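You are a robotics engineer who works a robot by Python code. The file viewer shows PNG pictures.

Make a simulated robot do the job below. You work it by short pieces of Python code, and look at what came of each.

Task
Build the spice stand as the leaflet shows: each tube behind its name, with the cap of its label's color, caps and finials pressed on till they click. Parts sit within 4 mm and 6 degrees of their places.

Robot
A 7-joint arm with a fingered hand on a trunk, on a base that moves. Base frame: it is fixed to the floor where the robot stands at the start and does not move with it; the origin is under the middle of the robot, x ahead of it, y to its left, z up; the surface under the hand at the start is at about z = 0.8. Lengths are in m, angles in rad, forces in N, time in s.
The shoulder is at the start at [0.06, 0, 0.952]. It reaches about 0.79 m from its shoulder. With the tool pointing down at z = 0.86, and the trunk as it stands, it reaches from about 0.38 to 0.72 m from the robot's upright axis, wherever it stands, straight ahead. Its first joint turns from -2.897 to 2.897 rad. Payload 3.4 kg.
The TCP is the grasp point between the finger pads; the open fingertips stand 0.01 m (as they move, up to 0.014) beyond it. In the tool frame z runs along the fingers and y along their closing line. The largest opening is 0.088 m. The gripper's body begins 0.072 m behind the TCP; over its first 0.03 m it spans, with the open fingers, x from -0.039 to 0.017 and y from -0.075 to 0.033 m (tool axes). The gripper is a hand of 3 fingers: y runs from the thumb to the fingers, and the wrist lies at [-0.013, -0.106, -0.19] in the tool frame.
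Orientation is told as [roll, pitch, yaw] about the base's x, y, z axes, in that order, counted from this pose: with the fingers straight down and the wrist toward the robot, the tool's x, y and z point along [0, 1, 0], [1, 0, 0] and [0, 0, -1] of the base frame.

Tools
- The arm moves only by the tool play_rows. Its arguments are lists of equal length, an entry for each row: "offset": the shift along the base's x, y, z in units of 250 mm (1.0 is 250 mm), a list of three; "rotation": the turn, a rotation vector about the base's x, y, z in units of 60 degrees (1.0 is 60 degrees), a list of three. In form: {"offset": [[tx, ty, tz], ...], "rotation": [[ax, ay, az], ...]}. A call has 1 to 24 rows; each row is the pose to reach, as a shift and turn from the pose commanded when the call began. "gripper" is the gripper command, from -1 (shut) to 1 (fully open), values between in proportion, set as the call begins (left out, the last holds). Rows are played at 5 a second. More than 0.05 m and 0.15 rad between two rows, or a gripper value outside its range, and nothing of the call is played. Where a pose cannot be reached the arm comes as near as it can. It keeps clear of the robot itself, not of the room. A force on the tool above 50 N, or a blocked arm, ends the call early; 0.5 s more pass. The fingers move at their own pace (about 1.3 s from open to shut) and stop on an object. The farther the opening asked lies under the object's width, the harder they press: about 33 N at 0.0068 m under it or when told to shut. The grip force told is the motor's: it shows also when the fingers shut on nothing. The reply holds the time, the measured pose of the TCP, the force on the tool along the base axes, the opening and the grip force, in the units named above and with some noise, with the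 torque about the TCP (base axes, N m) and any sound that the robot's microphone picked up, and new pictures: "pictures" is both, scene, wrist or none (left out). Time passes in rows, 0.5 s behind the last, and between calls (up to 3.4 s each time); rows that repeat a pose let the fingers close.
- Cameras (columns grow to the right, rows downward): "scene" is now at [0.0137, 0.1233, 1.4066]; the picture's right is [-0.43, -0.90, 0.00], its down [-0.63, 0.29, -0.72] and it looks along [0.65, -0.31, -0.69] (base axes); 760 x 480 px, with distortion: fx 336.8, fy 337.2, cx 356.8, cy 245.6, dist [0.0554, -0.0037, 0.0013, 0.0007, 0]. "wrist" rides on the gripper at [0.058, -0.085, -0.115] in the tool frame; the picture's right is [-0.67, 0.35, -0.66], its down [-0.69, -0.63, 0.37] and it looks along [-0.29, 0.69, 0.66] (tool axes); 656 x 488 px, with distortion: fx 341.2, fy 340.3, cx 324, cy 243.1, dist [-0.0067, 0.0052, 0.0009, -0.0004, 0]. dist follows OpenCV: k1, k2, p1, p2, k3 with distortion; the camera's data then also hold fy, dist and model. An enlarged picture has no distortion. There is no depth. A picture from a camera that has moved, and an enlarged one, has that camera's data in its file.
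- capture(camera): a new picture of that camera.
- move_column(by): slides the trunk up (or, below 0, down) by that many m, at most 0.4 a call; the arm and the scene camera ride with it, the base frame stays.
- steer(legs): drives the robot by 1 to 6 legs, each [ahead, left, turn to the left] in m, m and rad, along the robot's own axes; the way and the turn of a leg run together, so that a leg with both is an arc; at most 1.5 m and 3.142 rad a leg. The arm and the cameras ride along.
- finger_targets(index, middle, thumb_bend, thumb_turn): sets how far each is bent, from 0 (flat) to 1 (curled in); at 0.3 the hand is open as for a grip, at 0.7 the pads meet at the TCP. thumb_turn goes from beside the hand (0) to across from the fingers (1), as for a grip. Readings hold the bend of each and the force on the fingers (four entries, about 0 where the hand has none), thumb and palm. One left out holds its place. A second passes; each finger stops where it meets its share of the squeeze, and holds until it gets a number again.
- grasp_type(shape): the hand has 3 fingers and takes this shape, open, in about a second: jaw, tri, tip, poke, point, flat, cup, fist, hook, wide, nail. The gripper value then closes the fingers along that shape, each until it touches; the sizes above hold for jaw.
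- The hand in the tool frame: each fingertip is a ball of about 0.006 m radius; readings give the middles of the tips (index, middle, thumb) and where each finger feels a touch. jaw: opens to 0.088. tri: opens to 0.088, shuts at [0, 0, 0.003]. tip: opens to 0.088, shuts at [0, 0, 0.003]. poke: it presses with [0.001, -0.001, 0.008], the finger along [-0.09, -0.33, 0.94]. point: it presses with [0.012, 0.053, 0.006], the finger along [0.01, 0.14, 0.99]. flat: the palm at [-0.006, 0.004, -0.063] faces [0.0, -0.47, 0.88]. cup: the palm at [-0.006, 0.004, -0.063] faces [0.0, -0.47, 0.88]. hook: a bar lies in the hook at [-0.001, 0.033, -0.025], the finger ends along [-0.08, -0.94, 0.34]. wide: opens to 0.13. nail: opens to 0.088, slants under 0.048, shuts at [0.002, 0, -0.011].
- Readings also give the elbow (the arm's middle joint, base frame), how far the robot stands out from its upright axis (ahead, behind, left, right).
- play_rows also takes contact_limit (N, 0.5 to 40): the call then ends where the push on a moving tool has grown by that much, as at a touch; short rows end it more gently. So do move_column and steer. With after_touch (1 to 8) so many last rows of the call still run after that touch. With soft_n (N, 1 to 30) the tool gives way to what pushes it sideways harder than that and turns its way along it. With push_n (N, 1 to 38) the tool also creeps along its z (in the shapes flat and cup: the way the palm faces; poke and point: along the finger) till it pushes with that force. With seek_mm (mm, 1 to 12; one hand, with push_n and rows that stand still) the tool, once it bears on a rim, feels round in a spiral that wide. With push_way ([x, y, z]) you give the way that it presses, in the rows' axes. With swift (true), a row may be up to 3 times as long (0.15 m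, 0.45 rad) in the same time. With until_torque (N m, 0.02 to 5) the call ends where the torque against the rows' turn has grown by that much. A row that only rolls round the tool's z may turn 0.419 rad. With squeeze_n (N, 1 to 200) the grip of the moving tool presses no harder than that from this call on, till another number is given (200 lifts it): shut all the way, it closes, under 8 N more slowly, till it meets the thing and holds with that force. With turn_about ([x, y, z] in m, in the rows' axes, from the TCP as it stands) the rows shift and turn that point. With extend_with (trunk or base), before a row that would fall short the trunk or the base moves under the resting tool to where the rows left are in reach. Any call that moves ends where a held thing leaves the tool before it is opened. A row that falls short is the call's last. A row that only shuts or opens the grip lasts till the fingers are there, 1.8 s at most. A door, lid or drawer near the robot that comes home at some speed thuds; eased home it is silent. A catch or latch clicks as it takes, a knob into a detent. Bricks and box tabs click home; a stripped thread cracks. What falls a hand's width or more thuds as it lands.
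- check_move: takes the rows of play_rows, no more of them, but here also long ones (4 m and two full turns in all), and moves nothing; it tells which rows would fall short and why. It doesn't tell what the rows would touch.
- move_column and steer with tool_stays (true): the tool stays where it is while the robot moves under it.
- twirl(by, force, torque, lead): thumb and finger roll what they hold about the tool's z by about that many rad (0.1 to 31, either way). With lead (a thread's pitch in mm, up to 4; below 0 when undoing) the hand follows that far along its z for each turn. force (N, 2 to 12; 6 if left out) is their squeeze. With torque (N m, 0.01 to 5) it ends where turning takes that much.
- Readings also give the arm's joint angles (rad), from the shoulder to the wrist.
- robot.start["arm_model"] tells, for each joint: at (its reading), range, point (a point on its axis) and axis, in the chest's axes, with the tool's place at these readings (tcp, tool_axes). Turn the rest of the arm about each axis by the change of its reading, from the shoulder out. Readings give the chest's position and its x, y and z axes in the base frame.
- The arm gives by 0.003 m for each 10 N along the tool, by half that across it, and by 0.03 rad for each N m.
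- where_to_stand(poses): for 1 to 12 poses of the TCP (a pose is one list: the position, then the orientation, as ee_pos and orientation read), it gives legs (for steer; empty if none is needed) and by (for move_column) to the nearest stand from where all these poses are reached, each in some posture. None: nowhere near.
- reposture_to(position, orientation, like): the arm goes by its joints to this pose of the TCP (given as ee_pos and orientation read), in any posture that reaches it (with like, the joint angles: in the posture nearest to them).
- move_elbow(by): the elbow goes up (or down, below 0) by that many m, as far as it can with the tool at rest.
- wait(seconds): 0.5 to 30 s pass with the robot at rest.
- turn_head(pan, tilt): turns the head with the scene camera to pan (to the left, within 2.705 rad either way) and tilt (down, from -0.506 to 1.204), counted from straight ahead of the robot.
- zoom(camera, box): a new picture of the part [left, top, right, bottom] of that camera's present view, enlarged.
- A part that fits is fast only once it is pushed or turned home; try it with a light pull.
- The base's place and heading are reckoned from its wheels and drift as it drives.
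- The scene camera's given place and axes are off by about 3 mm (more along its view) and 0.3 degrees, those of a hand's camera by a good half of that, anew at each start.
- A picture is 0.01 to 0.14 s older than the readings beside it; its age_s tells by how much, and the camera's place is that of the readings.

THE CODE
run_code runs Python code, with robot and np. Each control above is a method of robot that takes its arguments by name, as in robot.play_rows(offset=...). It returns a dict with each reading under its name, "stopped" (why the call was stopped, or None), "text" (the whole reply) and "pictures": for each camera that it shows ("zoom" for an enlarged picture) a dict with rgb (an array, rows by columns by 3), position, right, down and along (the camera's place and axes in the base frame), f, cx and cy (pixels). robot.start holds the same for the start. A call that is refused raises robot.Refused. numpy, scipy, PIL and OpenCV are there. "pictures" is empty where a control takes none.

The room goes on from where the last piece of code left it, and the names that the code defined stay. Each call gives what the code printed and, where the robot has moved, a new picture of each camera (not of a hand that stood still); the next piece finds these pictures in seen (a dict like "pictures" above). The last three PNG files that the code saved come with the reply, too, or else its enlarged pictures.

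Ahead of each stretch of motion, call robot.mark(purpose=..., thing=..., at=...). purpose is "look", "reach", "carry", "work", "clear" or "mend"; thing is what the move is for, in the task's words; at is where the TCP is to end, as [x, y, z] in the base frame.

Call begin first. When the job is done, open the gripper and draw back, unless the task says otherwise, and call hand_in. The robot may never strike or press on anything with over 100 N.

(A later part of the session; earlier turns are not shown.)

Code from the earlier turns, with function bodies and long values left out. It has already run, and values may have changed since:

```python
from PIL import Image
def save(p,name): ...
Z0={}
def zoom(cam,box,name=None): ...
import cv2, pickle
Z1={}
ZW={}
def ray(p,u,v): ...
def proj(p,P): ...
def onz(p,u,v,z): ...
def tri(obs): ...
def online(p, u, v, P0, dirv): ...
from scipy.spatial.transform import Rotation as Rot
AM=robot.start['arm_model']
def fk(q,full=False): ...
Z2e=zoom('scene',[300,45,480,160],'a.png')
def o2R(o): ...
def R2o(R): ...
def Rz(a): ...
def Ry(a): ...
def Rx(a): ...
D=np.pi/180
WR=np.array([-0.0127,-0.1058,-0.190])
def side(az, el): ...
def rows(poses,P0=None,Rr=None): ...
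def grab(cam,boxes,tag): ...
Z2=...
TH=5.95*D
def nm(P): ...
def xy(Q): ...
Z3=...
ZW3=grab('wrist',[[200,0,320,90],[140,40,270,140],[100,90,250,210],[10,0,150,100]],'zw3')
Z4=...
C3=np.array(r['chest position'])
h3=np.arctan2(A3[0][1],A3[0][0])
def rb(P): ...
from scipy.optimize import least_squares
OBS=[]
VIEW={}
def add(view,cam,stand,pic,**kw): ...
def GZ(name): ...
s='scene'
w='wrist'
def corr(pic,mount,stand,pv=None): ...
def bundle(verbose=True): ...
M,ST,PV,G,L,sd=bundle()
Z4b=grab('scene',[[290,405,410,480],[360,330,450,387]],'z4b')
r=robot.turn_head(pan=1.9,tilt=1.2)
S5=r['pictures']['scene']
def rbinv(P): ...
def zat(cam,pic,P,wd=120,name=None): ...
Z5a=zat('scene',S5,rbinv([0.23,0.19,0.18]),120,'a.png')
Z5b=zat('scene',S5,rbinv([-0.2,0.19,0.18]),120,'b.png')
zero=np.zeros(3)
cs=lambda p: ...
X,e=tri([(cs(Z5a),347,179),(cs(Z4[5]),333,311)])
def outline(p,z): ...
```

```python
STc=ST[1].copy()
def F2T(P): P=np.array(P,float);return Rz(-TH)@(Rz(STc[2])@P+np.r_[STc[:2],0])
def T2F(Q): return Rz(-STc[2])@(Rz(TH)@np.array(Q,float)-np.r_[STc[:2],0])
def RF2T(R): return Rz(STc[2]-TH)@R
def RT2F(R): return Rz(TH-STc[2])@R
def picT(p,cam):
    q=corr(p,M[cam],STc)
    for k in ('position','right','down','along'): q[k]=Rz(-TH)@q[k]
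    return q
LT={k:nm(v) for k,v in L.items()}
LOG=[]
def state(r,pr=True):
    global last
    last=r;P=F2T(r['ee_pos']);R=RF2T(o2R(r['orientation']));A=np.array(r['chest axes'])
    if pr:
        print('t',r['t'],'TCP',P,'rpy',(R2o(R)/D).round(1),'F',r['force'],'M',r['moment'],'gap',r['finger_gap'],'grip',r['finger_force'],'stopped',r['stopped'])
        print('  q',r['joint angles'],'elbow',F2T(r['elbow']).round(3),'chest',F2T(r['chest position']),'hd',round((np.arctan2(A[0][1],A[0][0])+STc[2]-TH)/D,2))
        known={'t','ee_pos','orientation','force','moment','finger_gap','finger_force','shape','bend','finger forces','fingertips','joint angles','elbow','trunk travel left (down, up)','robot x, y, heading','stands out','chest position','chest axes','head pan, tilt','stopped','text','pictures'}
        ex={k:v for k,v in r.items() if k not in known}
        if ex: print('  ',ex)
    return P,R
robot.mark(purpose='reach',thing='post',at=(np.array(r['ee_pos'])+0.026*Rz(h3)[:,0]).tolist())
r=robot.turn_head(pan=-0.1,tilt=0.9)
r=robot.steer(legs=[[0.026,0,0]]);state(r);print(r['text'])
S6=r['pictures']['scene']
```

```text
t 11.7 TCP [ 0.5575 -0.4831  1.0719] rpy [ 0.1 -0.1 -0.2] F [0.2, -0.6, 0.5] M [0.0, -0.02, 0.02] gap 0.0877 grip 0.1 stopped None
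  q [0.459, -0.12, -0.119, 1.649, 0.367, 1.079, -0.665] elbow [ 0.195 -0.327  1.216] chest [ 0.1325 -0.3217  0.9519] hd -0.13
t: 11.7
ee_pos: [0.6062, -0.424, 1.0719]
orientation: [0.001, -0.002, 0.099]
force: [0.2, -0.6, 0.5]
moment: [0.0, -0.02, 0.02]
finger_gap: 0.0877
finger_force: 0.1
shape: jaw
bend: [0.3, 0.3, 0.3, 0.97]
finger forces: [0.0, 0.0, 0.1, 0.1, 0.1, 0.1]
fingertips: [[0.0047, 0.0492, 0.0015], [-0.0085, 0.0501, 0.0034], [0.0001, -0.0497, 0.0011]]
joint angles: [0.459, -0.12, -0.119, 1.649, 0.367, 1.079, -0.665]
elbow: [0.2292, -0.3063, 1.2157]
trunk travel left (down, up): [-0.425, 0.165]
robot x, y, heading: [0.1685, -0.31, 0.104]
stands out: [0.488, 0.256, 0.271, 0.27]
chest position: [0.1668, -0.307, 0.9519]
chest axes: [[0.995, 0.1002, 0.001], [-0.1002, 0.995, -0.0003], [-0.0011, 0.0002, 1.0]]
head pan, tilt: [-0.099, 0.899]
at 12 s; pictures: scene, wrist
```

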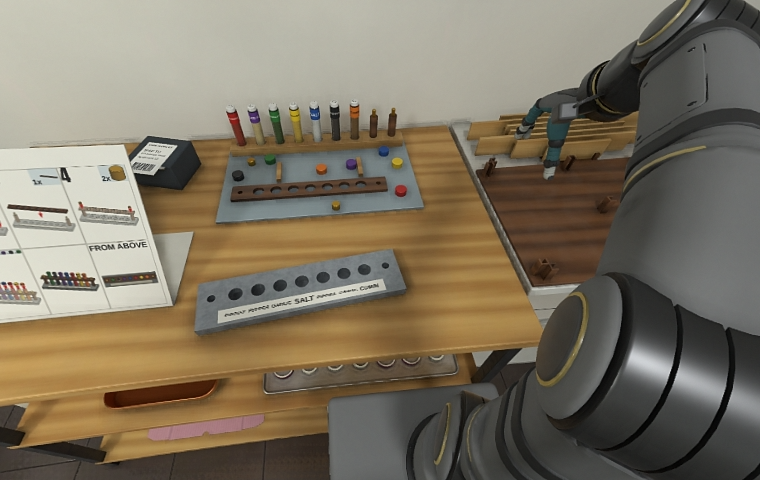

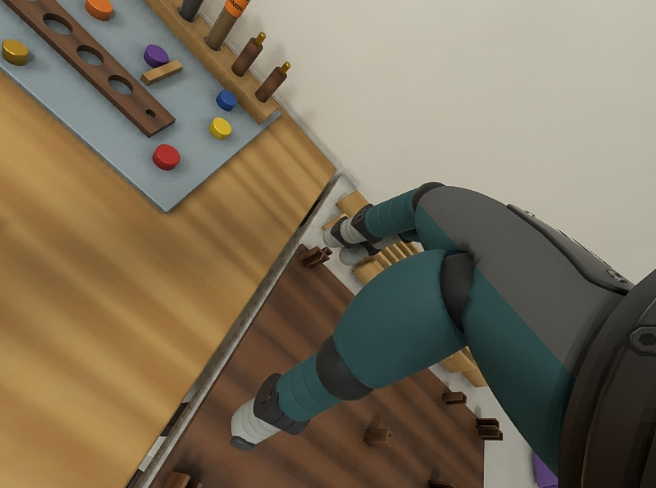

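```python
from scipy.ndimage import map_coordinates, gaussian_filter
def circ(c,r,ax=(0,0,1),a0=0,a1=360,n=48,cam=None):
    # points, tangents; angle 0 faces the camera if cam is given
    ax=np.array(ax,float);ax/=np.linalg.norm(ax);c=np.array(c,float)
    e1=(np.array(cam)-c) if cam is not None else np.array([1.,0,0]);e1=e1-ax*(e1@ax);e1/=np.linalg.norm(e1);e2=np.cross(ax,e1)
    t=np.linspace(a0,a1,n,endpoint=False)[:,None]*D
    return c+r*(np.cos(t)*e1+np.sin(t)*e2),-np.sin(t)*e1+np.cos(t)*e2
def sil(c,r,h0,h1,cam,ax=(0,0,1),n=16,sides=(1,-1)):
    ax=np.array(ax,float);ax/=np.linalg.norm(ax);c=np.array(c,float)
    e1=np.array(cam)-c;e1=e1-ax*(e1@ax);d=np.linalg.norm(e1);e1/=d;e2=np.cross(ax,e1);k=r/d
    h=np.linspace(h0,h1,n)[:,None]
    P=np.concatenate([c+h*ax+r*(k*e1+s_*np.sqrt(1-k*k)*e2) for s_ in sides]);return P,np.tile(ax,(len(P),1))
def seg(a,b,n=20):
    a=np.array(a,float);b=np.array(b,float);t=np.linspace(0,1,n)[:,None];return a+t*(b-a),np.tile((b-a)/np.linalg.norm(b-a),(n,1))
def cat(*a): return np.concatenate([x[0] for x in a]),np.concatenate([x[1] for x in a])
def efit(pics,model,x0,prior=None,wins=(10,5,3,3),minc=2.0,show=None,crop=True):
    x=np.array(x0,float);x0=x.copy();ims=[gaussian_filter(np.log(p['rgb'].astype(float)+25)*100,(0.9,0.9,0)) for p in pics]
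    for wn in wins:
        data=[]
        for p,im in zip(pics,ims):
            P,Tn=model(x,p);uv=proj(p,P);t=proj(p,P+Tn*1e-4)-uv;t/=np.linalg.norm(t,axis=1)[:,None]+1e-12;nr=np.c_[-t[:,1],t[:,0]]
            s_=np.arange(-wn-1,wn+1.01,0.25);H,W=im.shape[:2];pr=0
            for dt in (-1.5,0,1.5):
                xy_=uv[:,None]+s_[None,:,None]*nr[:,None]+dt*t[:,None]
                pr=pr+np.stack([map_coordinates(im[...,c_],[xy_[...,1],xy_[...,0]],order=1,mode='nearest') for c_ in range(3)],-1)/3
            g=np.linalg.norm(pr[:,4:]-pr[:,:-4],axis=-1);ss=s_[2:-2]
            k=(g*np.exp(-0.5*(ss/(wn*0.9))**2)).argmax(1);gm=g[np.arange(len(k)),k]
            ok=(gm>minc)&(k>0)&(k<len(ss)-1)&(uv[:,0]>3)&(uv[:,0]<W-4)&(uv[:,1]>3)&(uv[:,1]<H-4)
            if 'mask' in p: ok&=p['mask'][np.clip(uv[:,1].astype(int),0,H-1),np.clip(uv[:,0].astype(int),0,W-1)]
            data.append((uv+ss[k][:,None]*nr,nr,ok,np.minimum(gm/8,1)))
        def res(xx):
            o=[(((proj(p,model(xx,p)[0])-e)*nr).sum(1)*wt)[ok] for p,(e,nr,ok,wt) in zip(pics,data)]
            if prior is not None: o.append((xx-x0)/np.array(prior))
            return np.concatenate(o)
        sol=least_squares(res,x,loss='cauchy',f_scale=0.8 if wn<6 else 2.0,x_scale=0.001,diff_step=None);x=sol.x
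    f=sol.fun[:sum(d[2].sum() for d in data)]
    if show:
        out=[]
        for p,(e,nr,ok,wt) in zip(pics,data):
            uv=proj(p,model(x,p)[0]);out.append(overlay(p,uv,crop=crop))
        montage(out,show)
    return x,dict(n=len(f),of=sum(len(d[2]) for d in data),inl=round(float((np.abs(f)<1).mean()),2),med=round(float(np.median(np.abs(f))),2))
def overlay(p,uv,col=(0,255,0),crop=False,uv2=None):
    im=p['rgb'].copy();H,W=im.shape[:2];l,t,rr,b=0,0,W,H
    if crop:
        l,t=np.clip(uv.min(0)-30,0,[W-40,H-40]).astype(int);rr,b=np.clip(uv.max(0)+30,40,[W,H]).astype(int)
    k=min(760/(rr-l),500/(b-t),3);im=cv2.resize(im[t:b,l:rr],None,fx=k,fy=k,interpolation=cv2.INTER_CUBIC)
    for U,cl in ((uv,col),(uv2,(255,0,255))):
        if U is None: continue
        for u,v in U:
            if abs(u)<1e4 and abs(v)<1e4: cv2.circle(im,(int(((u-l+0.5)*k-0.5)*16),int(((v-t+0.5)*k-0.5)*16)),14,cl,-1,cv2.LINE_AA,4)
    return im
def montage(ims,name,maxw=1540):
    rows_=[];cur=[];wd=0
    for im in ims:
        if wd+im.shape[1]>maxw and cur: rows_.append(cur);cur=[];wd=0
        cur.append(im);wd+=im.shape[1]
    rows_.append(cur);W=max(sum(i.shape[1] for i in r_) for r_ in rows_);H=sum(max(i.shape[0] for i in r_) for r_ in rows_)
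    o=np.zeros((H,W,3),np.uint8);y=0
    for r_ in rows_:
        x=0
        for i in r_: o[y:y+i.shape[0],x:x+i.shape[1]]=i;x+=i.shape[1]
        y+=max(i.shape[0] for i in r_)
    Image.fromarray(o).save(name)
def oldT(p,view):
    cam,st=VIEW[view];q=corr(p,M[cam],ST[st],PV[view])
    for k in ('position','right','down','along'): q[k]=Rz(-TH)@q[k]
    return q
for nme,pp,r0 in [('b_R',[(Z3[5],'S3'),(Z4[1],'S4'),(ZW[4],'W0')],0.007),('b_7',[(Z3[5],'S3'),(Z4[1],'S4'),(ZW[4],'W0')],0.0135),('r_R',[(Z3[3],'S3'),(ZW3[1],'W3'),(ZW3[2],'W3')],0.006),('r_6',[(Z3[3],'S3'),(ZW3[3],'W3')],0.0135)]:
    x,inf=efit([oldT(*a) for a in pp],lambda x,p:circ([x[0],x[1],LT[nme][2]],x[2]),[*LT[nme][:2],r0]);print(nme,x,inf)
def postm(x,p):
    c=np.array([x[0],x[1],0]);cam=p['position'];zb,zt,zp,rb_,rp=x[2:7]
    return cat(sil(c,rb_,zb+0.004,zt-0.004,cam),sil(c,rp,zt+0.008,zp-0.002,cam,n=6),circ(c+[0,0,zb],rb_,a0=-70,a1=70,n=12,cam=cam),circ(c+[0,0,zt],rb_-0.0003,a0=100,a1=140,n=4,cam=cam),circ(c+[0,0,zt],rb_-0.0003,a0=220,a1=260,n=4,cam=cam),circ(c+[0,0,zt],rp,a0=-70,a1=70,n=8,cam=cam),circ(c+[0,0,zp-0.0004],rp-0.0004,a0=120,a1=240,n=8,cam=cam))
x,inf=efit([oldT(Z3[1],'S3'),oldT(ZW3[0],'W3'),oldT(ZW[1],'W0')],postm,[*LT['p_1'][:2],0.829,0.889,0.9094,0.0105,0.0047],show='a.png');print('post',x,inf)
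def tubem(x,p):
    c=np.array([x[0],x[1],0]);cam=p['position'];zl0,zl1,zt,rl,rw=x[2:7]
    return cat(sil(c,rl,zl0+0.003,zl1-0.003,cam,n=10),sil(c,rw,zl1+0.008,zt-0.002,cam,n=5),circ(c+[0,0,zl0],rl,a0=-70,a1=70,n=12,cam=cam),circ(c+[0,0,zl1],rl,a0=-70,a1=70,n=12,cam=cam),circ(c+[0,0,x[7]],rw,a0=-70,a1=70,n=12,cam=cam),circ(c+[0,0,zt-0.0004],rw-0.0004,a0=120,a1=240,n=8,cam=cam))
x,inf=efit([oldT(Z3[1],'S3'),oldT(ZW[0],'W0')],tubem,[*LT['t_cumin'][:2],0.895,0.924,0.9384,0.0122,0.0102,0.927],show='b.png');print('tube',x,inf)
def capm(x,p,z0=None):
    c=np.array([x[0],x[1],0]);cam=p['position'];zb,zt,rr=x[2:5]
    return cat(sil(c,rr,zb+0.002,zt-0.003,cam,n=5),circ(c+[0,0,zb],rr,a0=-80,a1=80,n=20,cam=cam),circ(c+[0,0,zt-0.0004],rr-0.0004,a0=100,a1=260,n=20,cam=cam))
x,inf=efit([oldT(Z3[3],'S3'),oldT(ZW3[2],'W3'),oldT(Z1[3],'S1')],capm,[*LT['c_red'][:2],0.8068,0.821,0.0145],show='c.png');print('cap',x,inf)
x,inf=efit([oldT(Z3[3],'S3'),oldT(ZW3[3],'W3'),oldT(ZW[3],'W0')],capm,[*LT['f_R'][:2],0.8068,0.821,0.01]);print('fin',x,inf)
```

```text
b_R [ 0.5434 -0.2676  0.0076] {'n': 144, 'of': 144, 'inl': 1.0, 'med': 0.25}
b_7 [ 0.538  -0.2227  0.0136] {'n': 144, 'of': 144, 'inl': 1.0, 'med': 0.25}
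r_R [ 0.8042 -0.2895  0.0058] {'n': 140, 'of': 144, 'inl': 0.96, 'med': 0.23}
r_6 [ 0.804  -0.2014  0.0138] {'n': 96, 'of': 96, 'inl': 0.98, 'med': 0.25}
post [ 0.9881 -0.2991  0.8316  0.8913  0.9102  0.0109  0.0049] {'n': 240, 'of': 240, 'inl': 1.0, 'med': 0.24}
tube [ 0.9854 -0.246   0.8987  0.9278  0.9377  0.0126  0.0089  0.9288] {'n': 146, 'of': 148, 'inl': 0.95, 'med': 0.22}
cap [ 0.7715 -0.3422  0.8069  0.8221  0.0143] {'n': 150, 'of': 150, 'inl': 0.99, 'med': 0.24}
fin [ 0.7366 -0.1761  0.8063  0.8211  0.01  ] {'n': 150, 'of': 150, 'inl': 0.97, 'med': 0.25}
at 12 s; pictures: a.png, b.png, c.png
```

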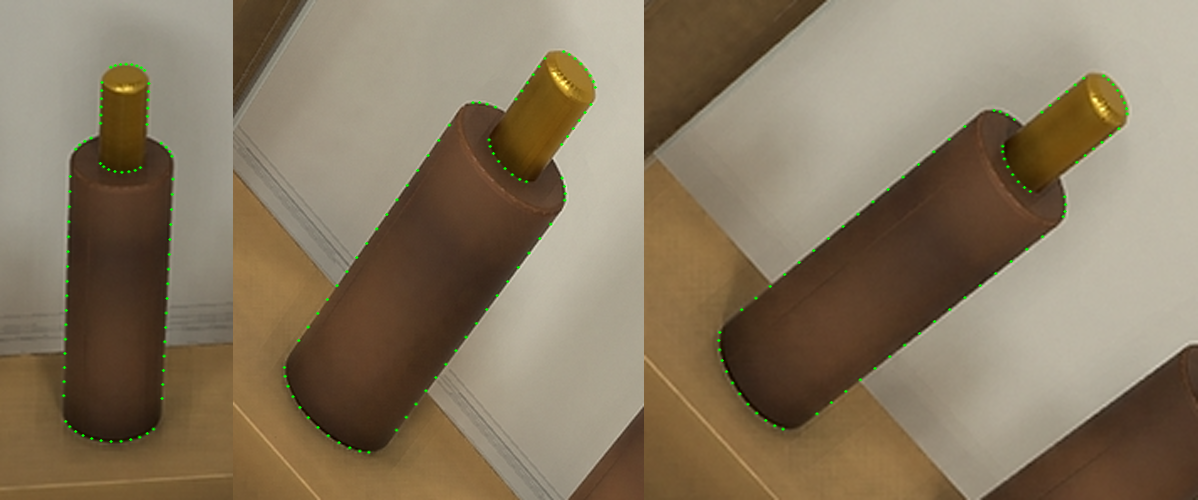

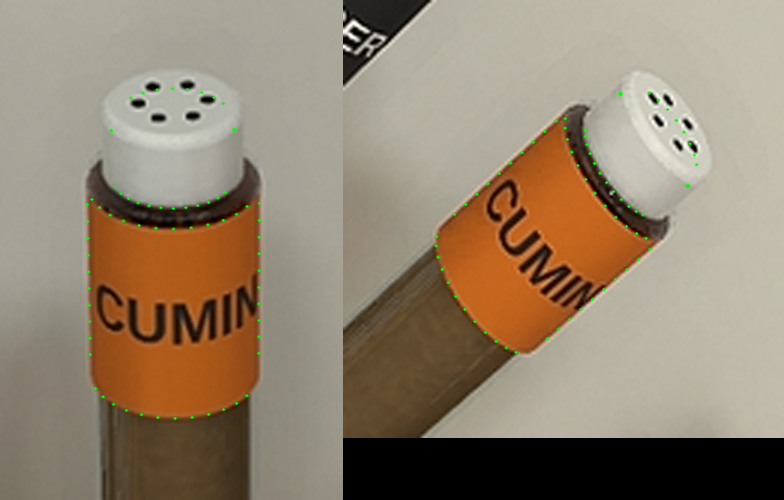

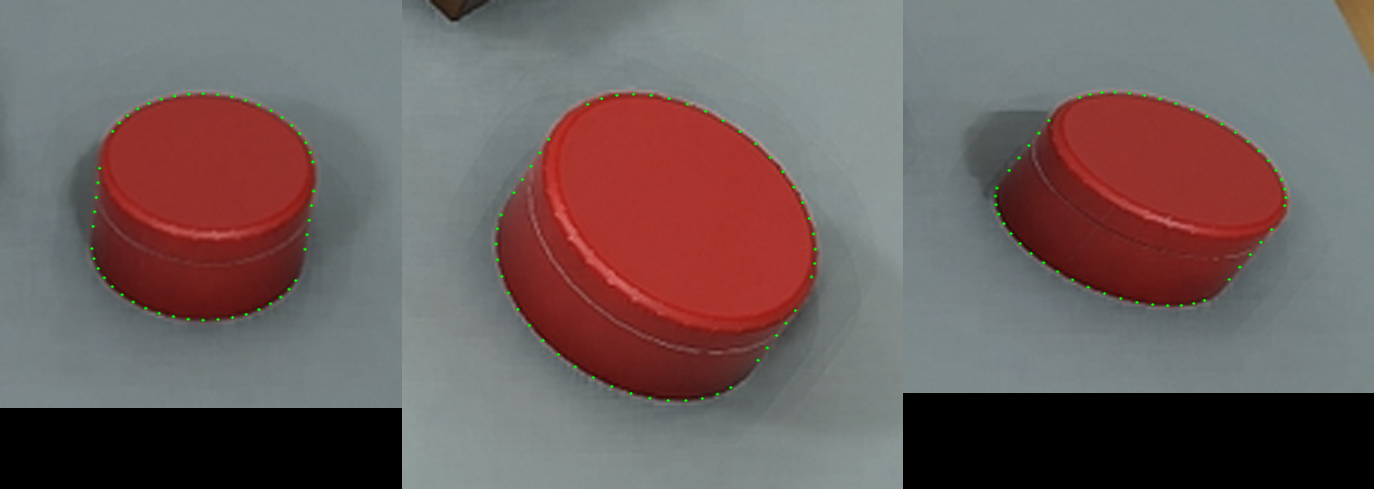

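```python
from scipy.spatial.transform import Slerp
def shoulder(r=None):
    r=r or last;A=np.array(r['chest axes']);return F2T(np.array(r['chest position'])+A.T@np.array([0.0605,-0.0003,0.0003]))
def wdist(P,R,S=None):
    S=shoulder() if S is None else S;return np.linalg.norm(P+R@WR-S)
def path(wps,start,dp=0.04,dr=0.13,rad=0.05,ease=True):
    # wps: list of (P,R) in table frame; corners rounded; even pace with soft start and end
    W=[start]+list(wps);Ps=np.array([w_[0] for w_ in W],float);Rs=Rot.from_matrix([w_[1] for w_ in W])
    ln=np.array([max(np.linalg.norm(Ps[i+1]-Ps[i])/dp,(Rs[i+1]*Rs[i].inv()).magnitude()/dr,1e-3) for i in range(len(W)-1)])
    s_=np.r_[0,np.cumsum(ln)];sl=Slerp(s_,Rs);tot=s_[-1]
    def lin(t): return np.array([np.interp(t,s_,Ps[:,k]) for k in range(3)])
    def pos(t):
        for i in range(1,len(W)-1):
            a=min(rad/max(np.linalg.norm(Ps[i]-Ps[i-1]),1e-9),0.5)*ln[i-1];b=min(rad/max(np.linalg.norm(Ps[i+1]-Ps[i]),1e-9),0.5)*ln[i]
            if s_[i]-a<t<s_[i]+b:
                u=(t-s_[i]+a)/(a+b);return (1-u)**2*lin(s_[i]-a)+2*u*(1-u)*Ps[i]+u*u*lin(s_[i]+b)
        return lin(t)
    if ease:
        n=max(int(np.ceil(tot+1.6)),2);v=np.ones(n);v[0]=0.5;v[-1]=0.3
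        if n>3: v[-2]=0.65
        while tot/v.sum()>1: n+=1;v=np.r_[v[:1],1,v[1:]]
    else: v=np.ones(max(int(np.ceil(tot-1e-6)),1))
    ts=np.minimum(np.cumsum(v)/v.sum()*tot,tot)
    return [(pos(t),sl(t).as_matrix()) for t in ts]
def rowsT(poses,start):
    return rows([(T2F(p),RT2F(R)) for p,R in poses],T2F(start[0]),RT2F(start[1]))
CMD=state(last,False)
def check(poses,start=None):
    start=start or CMD
    if len(poses)>24: poses=[poses[int(round(i))] for i in np.linspace(0,len(poses)-1,24)]
    t=robot.check_move(**rowsT(poses,start))['text'];print('check:',t.split('\n')[0]);return t
def play(poses,pr=True,**kw):
    global CMD
    for i in range(0,len(poses),24):
        ch=poses[i:i+24];r=robot.play_rows(**rowsT(ch,CMD),**kw);P,R=state(r,pr and (i+24>=len(poses) or bool(r['stopped'])))
        if r['stopped'] or any(k in kw for k in('push_n','soft_n','seek_mm')): CMD=(P,R)
        else: CMD=ch[-1]
        if r['stopped']: break
    if pr: print('  off cmd mm',((P-CMD[0])*1000).round(1),'deg',(Rot.from_matrix(R@CMD[1].T).as_rotvec()/D).round(2))
    return r
def mark(purpose,thing,P): robot.mark(purpose=purpose,thing=thing,at=[round(float(v),4) for v in T2F(P)])
gv=lambda gap: float(np.clip(gap/0.088*2-1,-1,1))
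c2=np.array([0.988,-0.3518,0.877])
for az in (20,25,30):
    for el in (8,12,16):
        R=side(az*D,el*D);print(az,el,[round(wdist(c2-R@np.array([-0.002,y0,z0]),R),4) for y0,z0 in ((0,0.003),(0.003,0.004),(0.005,0.005),(0.008,0.006))])
Rg=side(26*D,10*D);Pg=c2-Rg@np.array([-0.002,0.005,0.005]);pre=Pg-Rg[:,2]*0.05
ps=path([(pre+[-0.10,-0.01,0.04],side(26*D,16*D)),(pre,Rg)],CMD);print(len(ps));check(ps+[(Pg,Rg)])
```

```text
20 8 [np.float64(0.5809), np.float64(0.5789), np.float64(0.5773), np.float64(0.5754)]
20 12 [np.float64(0.5812), np.float64(0.5792), np.float64(0.5777), np.float64(0.5757)]
20 16 [np.float64(0.5827), np.float64(0.5808), np.float64(0.5792), np.float64(0.5773)]
25 8 [np.float64(0.579), np.float64(0.5768), np.float64(0.575), np.float64(0.5728)]
25 12 [np.float64(0.5792), np.float64(0.577), np.float64(0.5752), np.float64(0.573)]
25 16 [np.float64(0.5806), np.float64(0.5784), np.float64(0.5766), np.float64(0.5744)]
30 8 [np.float64(0.5794), np.float64(0.5769), np.float64(0.575), np.float64(0.5725)]
30 12 [np.float64(0.5795), np.float64(0.577), np.float64(0.5751), np.float64(0.5726)]
30 16 [np.float64(0.5807), np.float64(0.5783), np.float64(0.5764), np.float64(0.5739)]
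17
check: every row is in reach
at 12 s; pictures: scene, wrist
```

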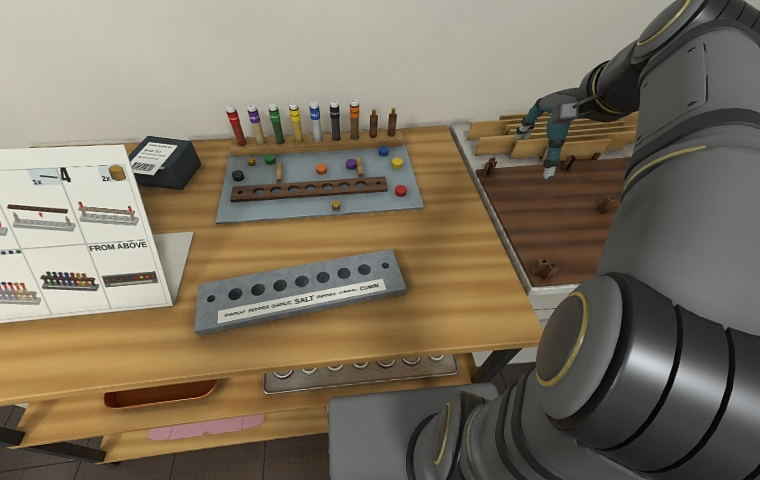

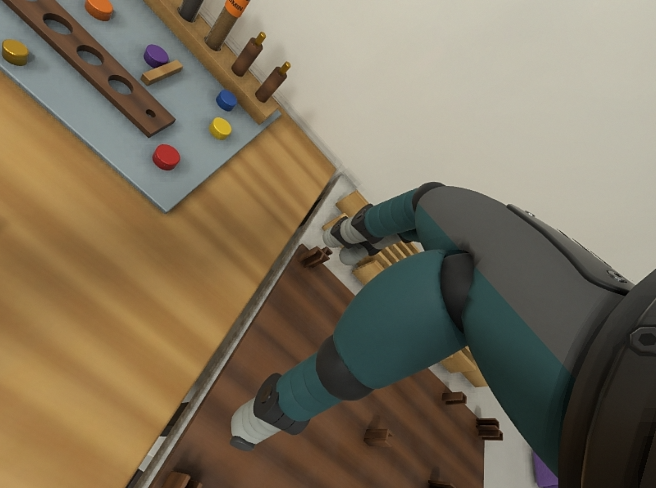

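```python
mark('reach','post',Pg)
r=play(ps,gripper=gv(0.05));print(r['fingertips'],r['bend'])
Wa=robot.capture(camera='wrist')['pictures']['wrist'];Sa=robot.capture(camera='scene')['pictures']['scene']
def zT(cam,P,wd=120,name=None):
    full=picT(robot.capture(camera=cam)['pictures'][cam],cam)
    return picT(zat(cam,full,P,wd,name),cam)
za=zT('wrist',c2,260,'a.png');zb=zT('scene',c2-[0.04,0,0],120,'b.png')
```

```text
t 16.3 TCP [ 0.937  -0.3727  0.8887] rpy [ 79.8   0.2 -63.6] F [-0.5, -0.1, 0.9] M [0.03, -0.02, -0.01] gap 0.0487 grip 0.0 stopped None
  q [-0.452, 1.881, -1.929, 1.033, 2.864, 0.407, 0.623] elbow [ 0.434 -0.238  0.882] chest [ 0.1338 -0.3209  0.9528] hd -0.13
   {"joints allow a turn about the tool's z of": [1.047, 0.0]}
  off cmd mm [-0.5 -1.8  0.2] deg [0.05 0.3  0.36]
[[0.0051, 0.0315, 0.0041], [-0.009, 0.0311, 0.0029], [-0.0002, -0.0311, 0.002]] [0.47, 0.47, 0.5, 1.0]
at 16 s; pictures: scene, wrist, a.png, b.png
```

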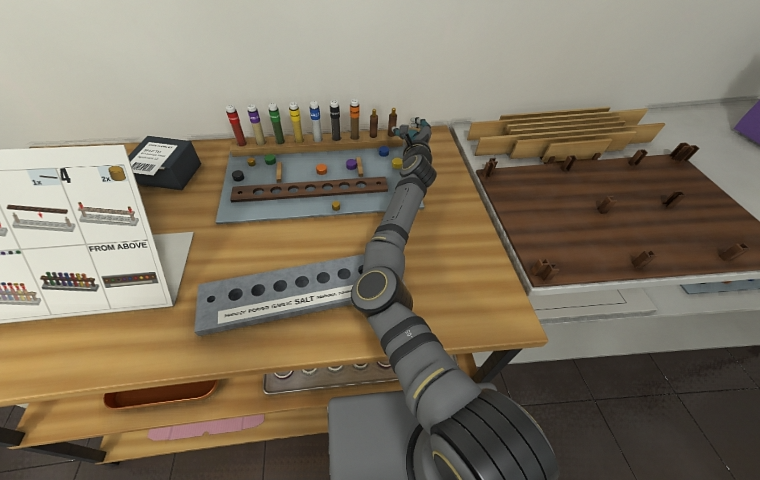

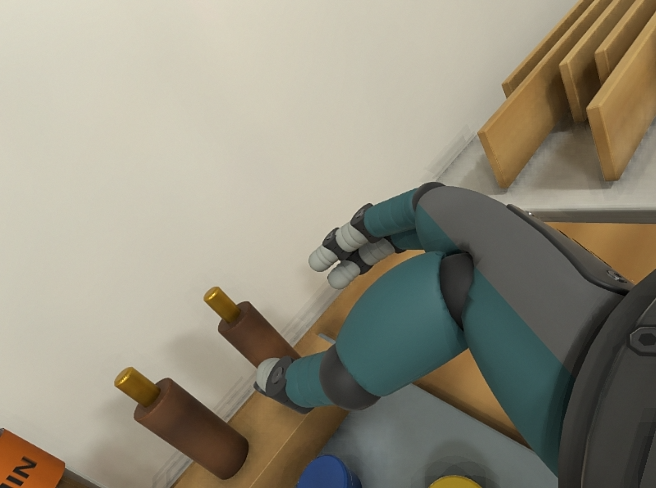

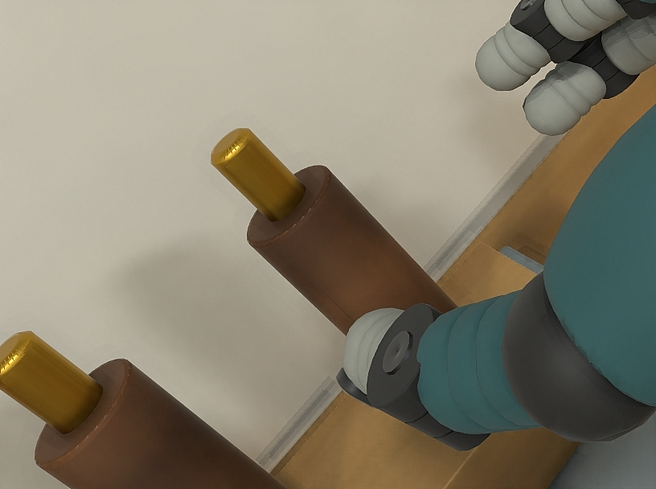

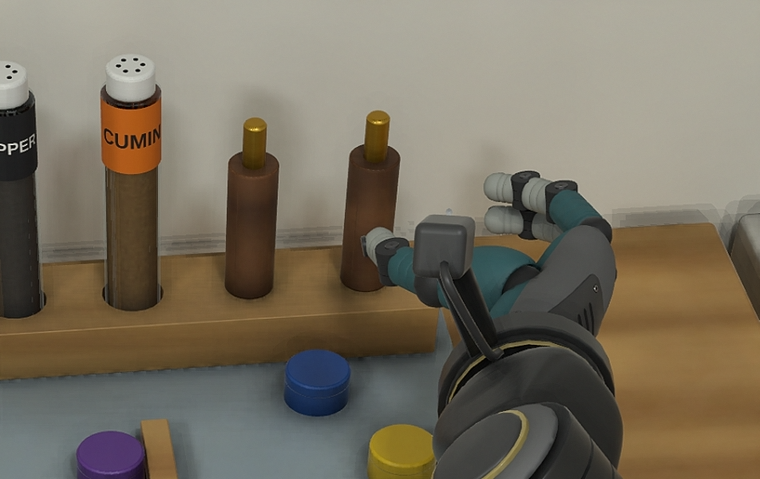

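```python
LIM=np.array(AM['range'])
def chestT(r=None):
    r=r or last;return F2T(r['chest position']),RF2T(np.array(r['chest axes']).T)
def fkT(q,ch=None):
    c,A=ch or chestT();P,R,pts=fk(q,True);return c+A@P,A@R,pts@A.T+c
def ik(P,R,q0,sw=None,ch=None,wq=0.002):
    ch=ch or chestT()
    def f(q):
        p,r_,pts=fkT(q,ch);o=[(p-P),0.2*Rot.from_matrix(r_@R.T).as_rotvec(),wq*0.05*(q-q0)]
        if sw is not None: o.append([0.05*((swivel(pts)-sw+np.pi)%(2*np.pi)-np.pi)])
        return np.concatenate(o)
    s_=least_squares(f,q0);return s_.x,np.linalg.norm(s_.fun[:6])
def swivel(pts):
    # 0: elbow up, positive: elbow to the left of the arm's line
    a=pts[5]-pts[1];a/=np.linalg.norm(a);u=np.array([0,0,1.])-a*a[2];u/=np.linalg.norm(u);l=np.cross(u,a);e=pts[3]-pts[1];return np.arctan2(e@l,e@u)
qn=np.array(last['joint angles']);p,R,pts=fkT(qn);print(p,CMD[0],pts[3],swivel(pts)/D)
q=qn.copy()
for sw in range(110,-100,-20):
    q,e=ik(*CMD,q,sw*D);print(sw,q.round(2),round(e,4),fkT(q)[2][3].round(3))
x,inf=efit([za,zb],lambda x,p:postm(np.r_[x[:2],x[2]+np.array([0,0.0597,0.0786]),0.0109,0.0049],p),[0.988,-0.3518,0.8316],wins=(14,8,4,3),show='a.png');print(x,inf)
for z_ in (za,zb): print(efit([z_],lambda x,p:postm(np.r_[x[:2],x[2]+np.array([0,0.0597,0.0786]),0.0109,0.0049],p),x,prior=[1,1,0.0005]))
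```

```text
[ 0.9384 -0.3725  0.889 ] [ 0.9374 -0.3709  0.8885] [ 0.4348 -0.2409  0.8847] 116.62956165821332
110 [-0.48  1.83 -1.82  1.04  2.88  0.38  0.49] 0.0 [ 0.435 -0.233  0.895]
90 [-0.5   1.64 -1.52  1.04  2.98  0.35  0.06] 0.0 [ 0.439 -0.227  0.933]
70 [-0.47  1.46 -1.23  1.04  3.11  0.33 -0.42] 0.0 [ 0.441 -0.234  0.971]
50 [-0.37  1.29 -0.92  1.04  3.26  0.34 -0.9 ] 0.0 [ 0.443 -0.253  1.005]
30 [-0.23  1.16 -0.57  1.04  3.37  0.37 -1.35] 0.0 [ 0.443 -0.283  1.029]
10 [-0.04  1.09 -0.19  1.04  3.44  0.41 -1.75] 0.0 [ 0.441 -0.319  1.043]
-10 [ 0.17  1.09  0.2   1.04  3.45  0.46 -2.11] 0.0 [ 0.439 -0.358  1.043]
-30 [ 0.37  1.16  0.57  1.04  3.43  0.51 -2.44] 0.0 [ 0.435 -0.394  1.029]
-50 [ 0.51  1.29  0.92  1.04  3.38  0.55 -2.75] 0.0 [ 0.431 -0.424  1.005]
-70 [ 0.6   1.46  1.23  1.04  3.32  0.58 -3.04] 0.0 [ 0.427 -0.443  0.971]
-90 [ 0.64  1.64  1.53  1.04  3.24  0.6  -3.32] 0.0 [ 0.423 -0.449  0.933]
[ 0.9859 -0.3518  0.8327] {'n': 143, 'of': 160, 'inl': 0.98, 'med': 0.24}
(array([ 0.9856, -0.3518,  0.8328]), {'n': 65, 'of': 80, 'inl': 0.97, 'med': 0.24})
(array([ 0.9864, -0.352 ,  0.8325]), {'n': 78, 'of': 80, 'inl': 0.99, 'med': 0.25})
at 16 s; pictures: a.png
```

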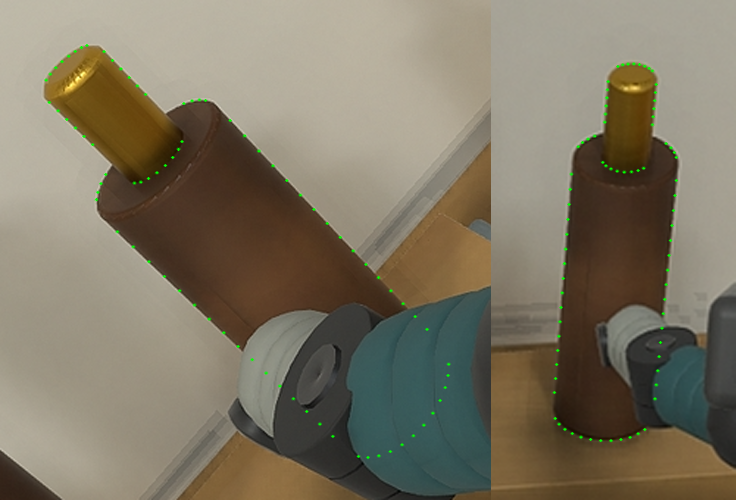

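```python
c2=np.array([0.9858,-0.3518,0.878])
Rg=side(26*D,10*D);Pg=c2-Rg@np.array([-0.002,0.005,0.0045]);print(wdist(Pg,Rg))
ps=path([(Pg,Rg)],CMD,dp=0.012);print(len(ps));t=check(ps)
q=qn.copy()
for p_,R_ in ps:
    s_=least_squares(lambda x:np.r_[fkT(x)[0]-p_,0.2*Rot.from_matrix(fkT(x)[1]@R_.T).as_rotvec(),0.002*(x-q)],np.clip(q,LIM[:,0]+1e-4,LIM[:,1]-1e-4),bounds=(LIM[:,0],LIM[:,1]));q=s_.x;print(q.round(2),fkT(q)[2][3].round(3),np.abs(s_.fun[:6]).max().round(4))
if 'every row' in t:
    r=play(ps,contact_limit=8)
    za=zT('wrist',c2+[0,0,0.01],300,'a.png');zb=zT('scene',c2,100,'b.png')
```

```text
0.5716290649061584
6
check: every row is in reach
[-0.45  1.87 -1.92  1.    2.84  0.37  0.63] [ 0.436 -0.242  0.887] 0.0
[-0.41  1.84 -1.9   0.91  2.8   0.32  0.65] [ 0.44  -0.25   0.894] 0.0
[-0.37  1.8  -1.87  0.8   2.73  0.26  0.67] [ 0.445 -0.26   0.903] 0.0
[-0.32  1.75 -1.8   0.66  2.61  0.18  0.71] [ 0.45  -0.273  0.914] 0.0
[-0.26  1.69 -1.67  0.54  2.45  0.11  0.73] [ 0.453 -0.287  0.924] 0.0001
[-0.23  1.65 -1.51  0.46  2.3   0.06  0.71] [ 0.455 -0.297  0.93 ] 0.0001
t 19.6 TCP [ 0.979  -0.3503  0.8815] rpy [ 79.9   0.  -63.8] F [0.5, -0.2, -1.0] M [-0.05, 0.01, -0.01] gap 0.0487 grip 0.1 stopped None
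  q [-0.201, 1.618, -1.41, 0.424, 2.145, 0.042, 0.759] elbow [ 0.456 -0.304  0.934] chest [ 0.1336 -0.3224  0.9494] hd -0.13
   {"joints allow a turn about the tool's z of": [0.0, -0.175]}
  off cmd mm [-1.  -1.2  0.7] deg [-0.03  0.06  0.25]
at 20 s; pictures: scene, wrist, a.png, b.png
```

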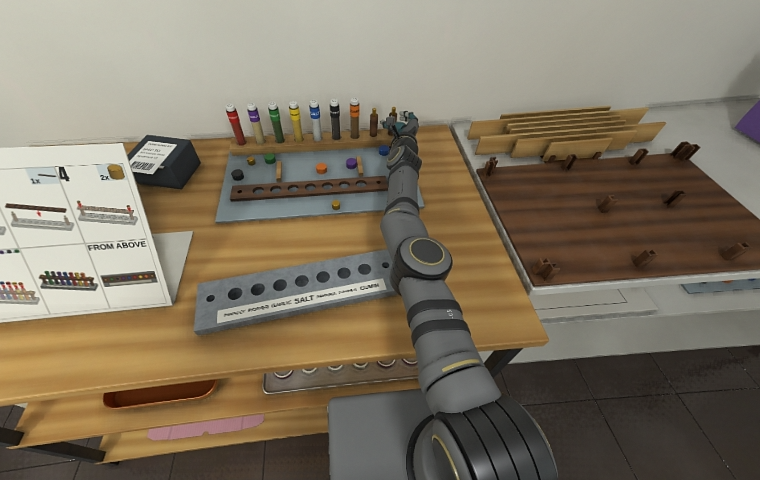

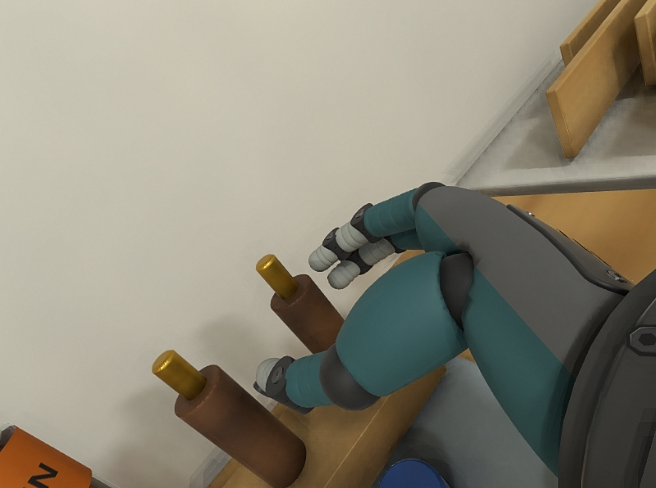

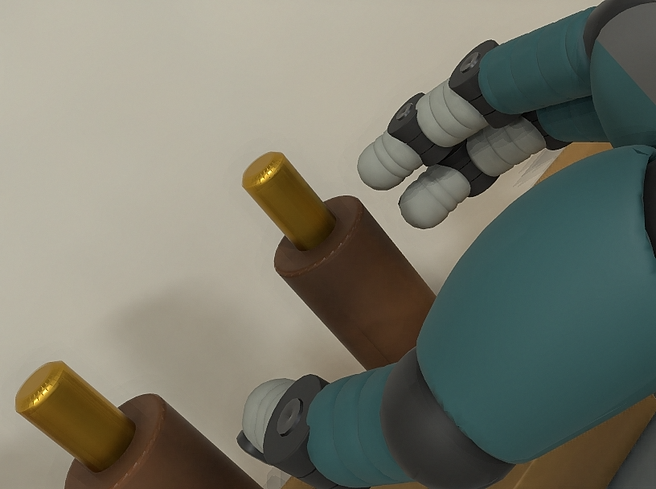

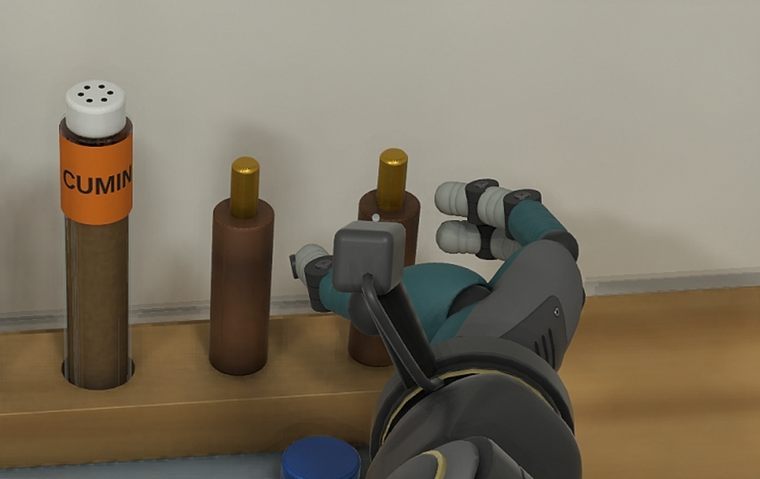

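```python
Pn,Rn=state(last,False)
def post_up(x,p,ax=(0,0,1),full=False):
    # x: centre of the body's top
    c=np.array(x[:3]);cam=p['position'];ax=np.array(ax,float);ax/=np.linalg.norm(ax)
    parts=[sil(c,0.0109,-0.056 if full else -0.02,-0.004,cam,ax,n=16 if full else 8),sil(c,0.0049,0.008,0.017,cam,ax,n=6),circ(c,0.0106,ax,100,140,4,cam),circ(c,0.0106,ax,220,260,4,cam),circ(c,0.0049,ax,-70,70,8,cam),circ(c+ax*0.0185,0.0045,ax,120,240,8,cam)]
    if full: parts.append(circ(c-ax*0.0597,0.0109,ax,-70,70,12,cam))
    return cat(*parts)
x,inf=efit([za,zb],post_up,[0.9858,-0.3518,0.8924],wins=(14,8,4,3));print(x,inf)
o=Rn.T@(np.r_[x[:2],0.878]-Pn);print('post in tool',o)
tips=Pn+np.array(last['fingertips'])@Rn.T;print(tips)
def balls(p,C,r_=0.006): return np.concatenate([proj(p,circ(c,r_,ax=c-p['position'],n=24)[0]) for c in C])
montage([overlay(p,proj(p,post_up(x,p)[0]),uv2=balls(p,tips)) for p in (za,zb)],'a.png')
```

```text
[ 0.9871 -0.3518  0.8917] {'n': 99, 'of': 104, 'inl': 0.75, 'med': 0.33}
post in tool [-0.0023  0.0049  0.0071]
[[ 0.9973 -0.3764  0.8858]
 [ 0.9939 -0.3776  0.8721]
 [ 0.967  -0.3215  0.881 ]]
at 20 s; pictures: a.png
```

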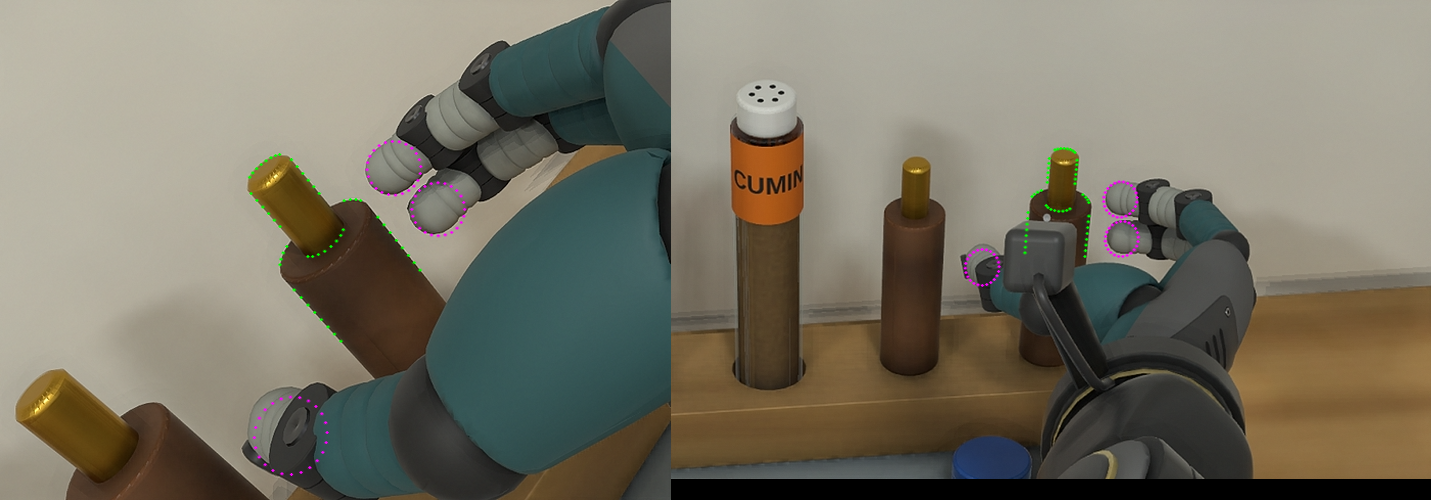

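```python
P1=CMD[0]+Rg@np.array([0,-0.0016,0.0028])
r=play([(P1,Rg)]*2)
mark('reach','post',P1)
r=play([CMD]*5,gripper=-1,squeeze_n=20);print(r['text'])
za=zT('wrist',c2+[0,0,0.01],300,'a.png');zb=zT('scene',c2,100,'b.png')
```

```text
t 20.4 TCP [ 0.9812 -0.3488  0.8801] rpy [ 79.9  -0.1 -63.8] F [-0.5, -0.1, 0.4] M [0.0, 0.01, -0.01] gap 0.0487 grip 0.0 stopped None
  q [-0.12, 1.562, -0.967, 0.321, 1.977, -0.056, 0.482] elbow [ 0.455 -0.319  0.936] chest [ 0.1326 -0.3214  0.9527] hd -0.13
   {"joints allow a turn about the tool's z of": [0.0, 0.0]}
  off cmd mm [-0.5 -2.4 -0.2] deg [-0.13  0.01  0.25]
t 23.5 TCP [ 0.9825 -0.3467  0.8809] rpy [ 79.8  -0.1 -63.6] F [6.0, 1.4, 3.1] M [-0.03, 0.05, 0.07] gap 0.0035 grip 19.7 stopped None
  q [-0.122, 1.559, -0.967, 0.323, 1.979, -0.052, 0.482] elbow [ 0.454 -0.317  0.935] chest [ 0.133  -0.3214  0.9528] hd -0.13
   {'mean force': [2.13, 0.23, 0.78], 'touch': [[0.0046, 0.0106, -0.0145], [-0.0081, 0.0053, -0.0019], [0.0011, -0.0048, -0.0065]], "joints allow a turn about the tool's z of": [0.0, 0.0]}
  off cmd mm [ 0.7 -0.3  0.6] deg [-0.16  0.19  0.42]
t: 23.5
ee_pos: [1.0149, -0.2448, 0.8809]
orientation: [1.392, -0.001, -1.007]
force: [6.0, 1.4, 3.1]
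mean force: [2.13, 0.23, 0.78]
moment: [-0.03, 0.05, 0.07]
finger_gap: 0.0035
finger_force: 19.7
shape: jaw
bend: [0.71, 0.71, 0.67, 1.0]
finger forces: [12.5, 2.2, 0.1, 0.0, 14.7, 0.0]
fingertips: [[0.0043, 0.003, 0.003], [-0.0083, 0.0033, 0.0013], [-0.0004, -0.0037, -0.0005]]
touch: [[0.0046, 0.0106, -0.0145], [-0.0081, 0.0053, -0.0019], [0.0011, -0.0048, -0.0065]]
joint angles: [-0.122, 1.559, -0.967, 0.323, 1.979, -0.052, 0.482]
elbow: [0.4857, -0.2691, 0.9349]
joints allow a turn about the tool's z of: [0.0, 0.0]
trunk travel left (down, up): [-0.425, 0.165]
robot x, y, heading: [0.1685, -0.31, 0.104]
stands out: [0.863, 0.256, 0.271, 0.27]
chest position: [0.1673, -0.3067, 0.9528]
chest axes: [[0.995, 0.1002, -0.0007], [-0.1002, 0.995, -0.0006], [0.0006, 0.0006, 1.0]]
head pan, tilt: [-0.099, 0.899]
at 23 s; pictures: scene, wrist, a.png, b.png
```

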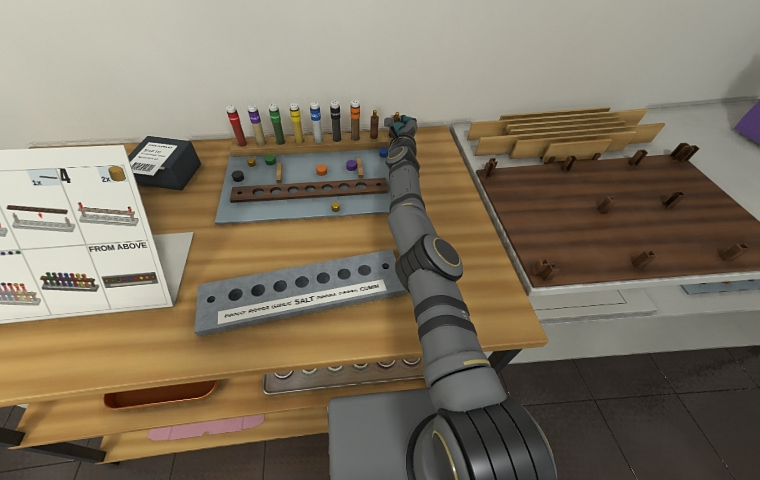

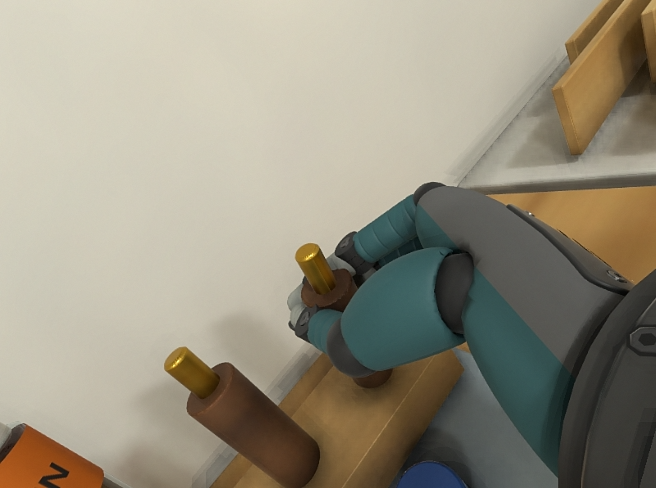

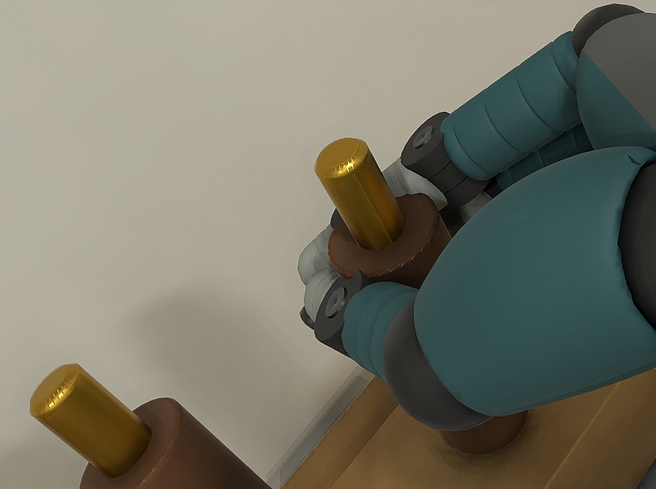

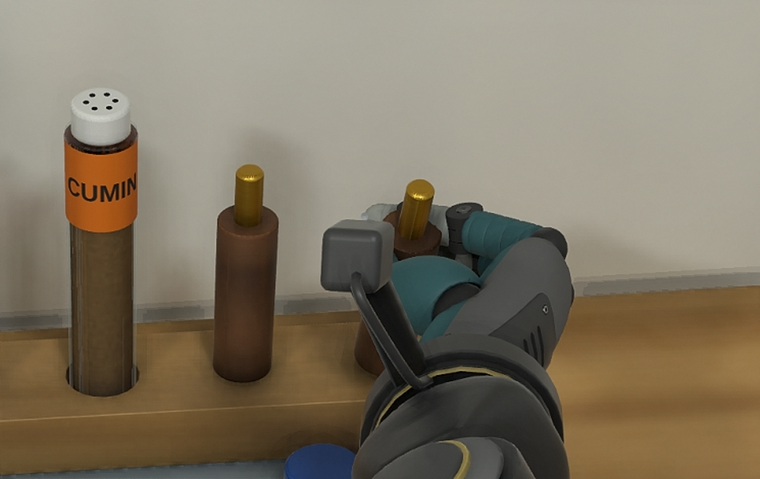

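```python
Pn,Rn=state(last,False)
zb=zT('scene',c2,80,'b.png')
tip,e=tri([(za,341,157),(zb,*proj(zb,onz(zb,0,0,0.9))[0])]) if False else (None,None)
print(proj(zb,[[0.988,-0.2992,0.9104]]),proj(za,[[0.987,-0.2992,0.9104]]))
r=robot.wait(seconds=0.5);print(r['force'],r['fingertips'],r.get('touch'),r['finger forces'])
```

```text
[[209.7478 144.7482]] [[ 38.733  379.2946]]
[5.9, 0.6, 2.6] [[0.0045, 0.0031, 0.0023], [-0.0083, 0.0033, 0.0013], [0.001, -0.0025, -0.0008]] [[0.0045, 0.0097, -0.015], [-0.0079, 0.0053, -0.0021], [0.0003, -0.005, -0.0064]] [12.3, 2.7, 0.1, 0.0, 15.5, 0.0]
at 24 s; pictures: scene, wrist, b.png
```

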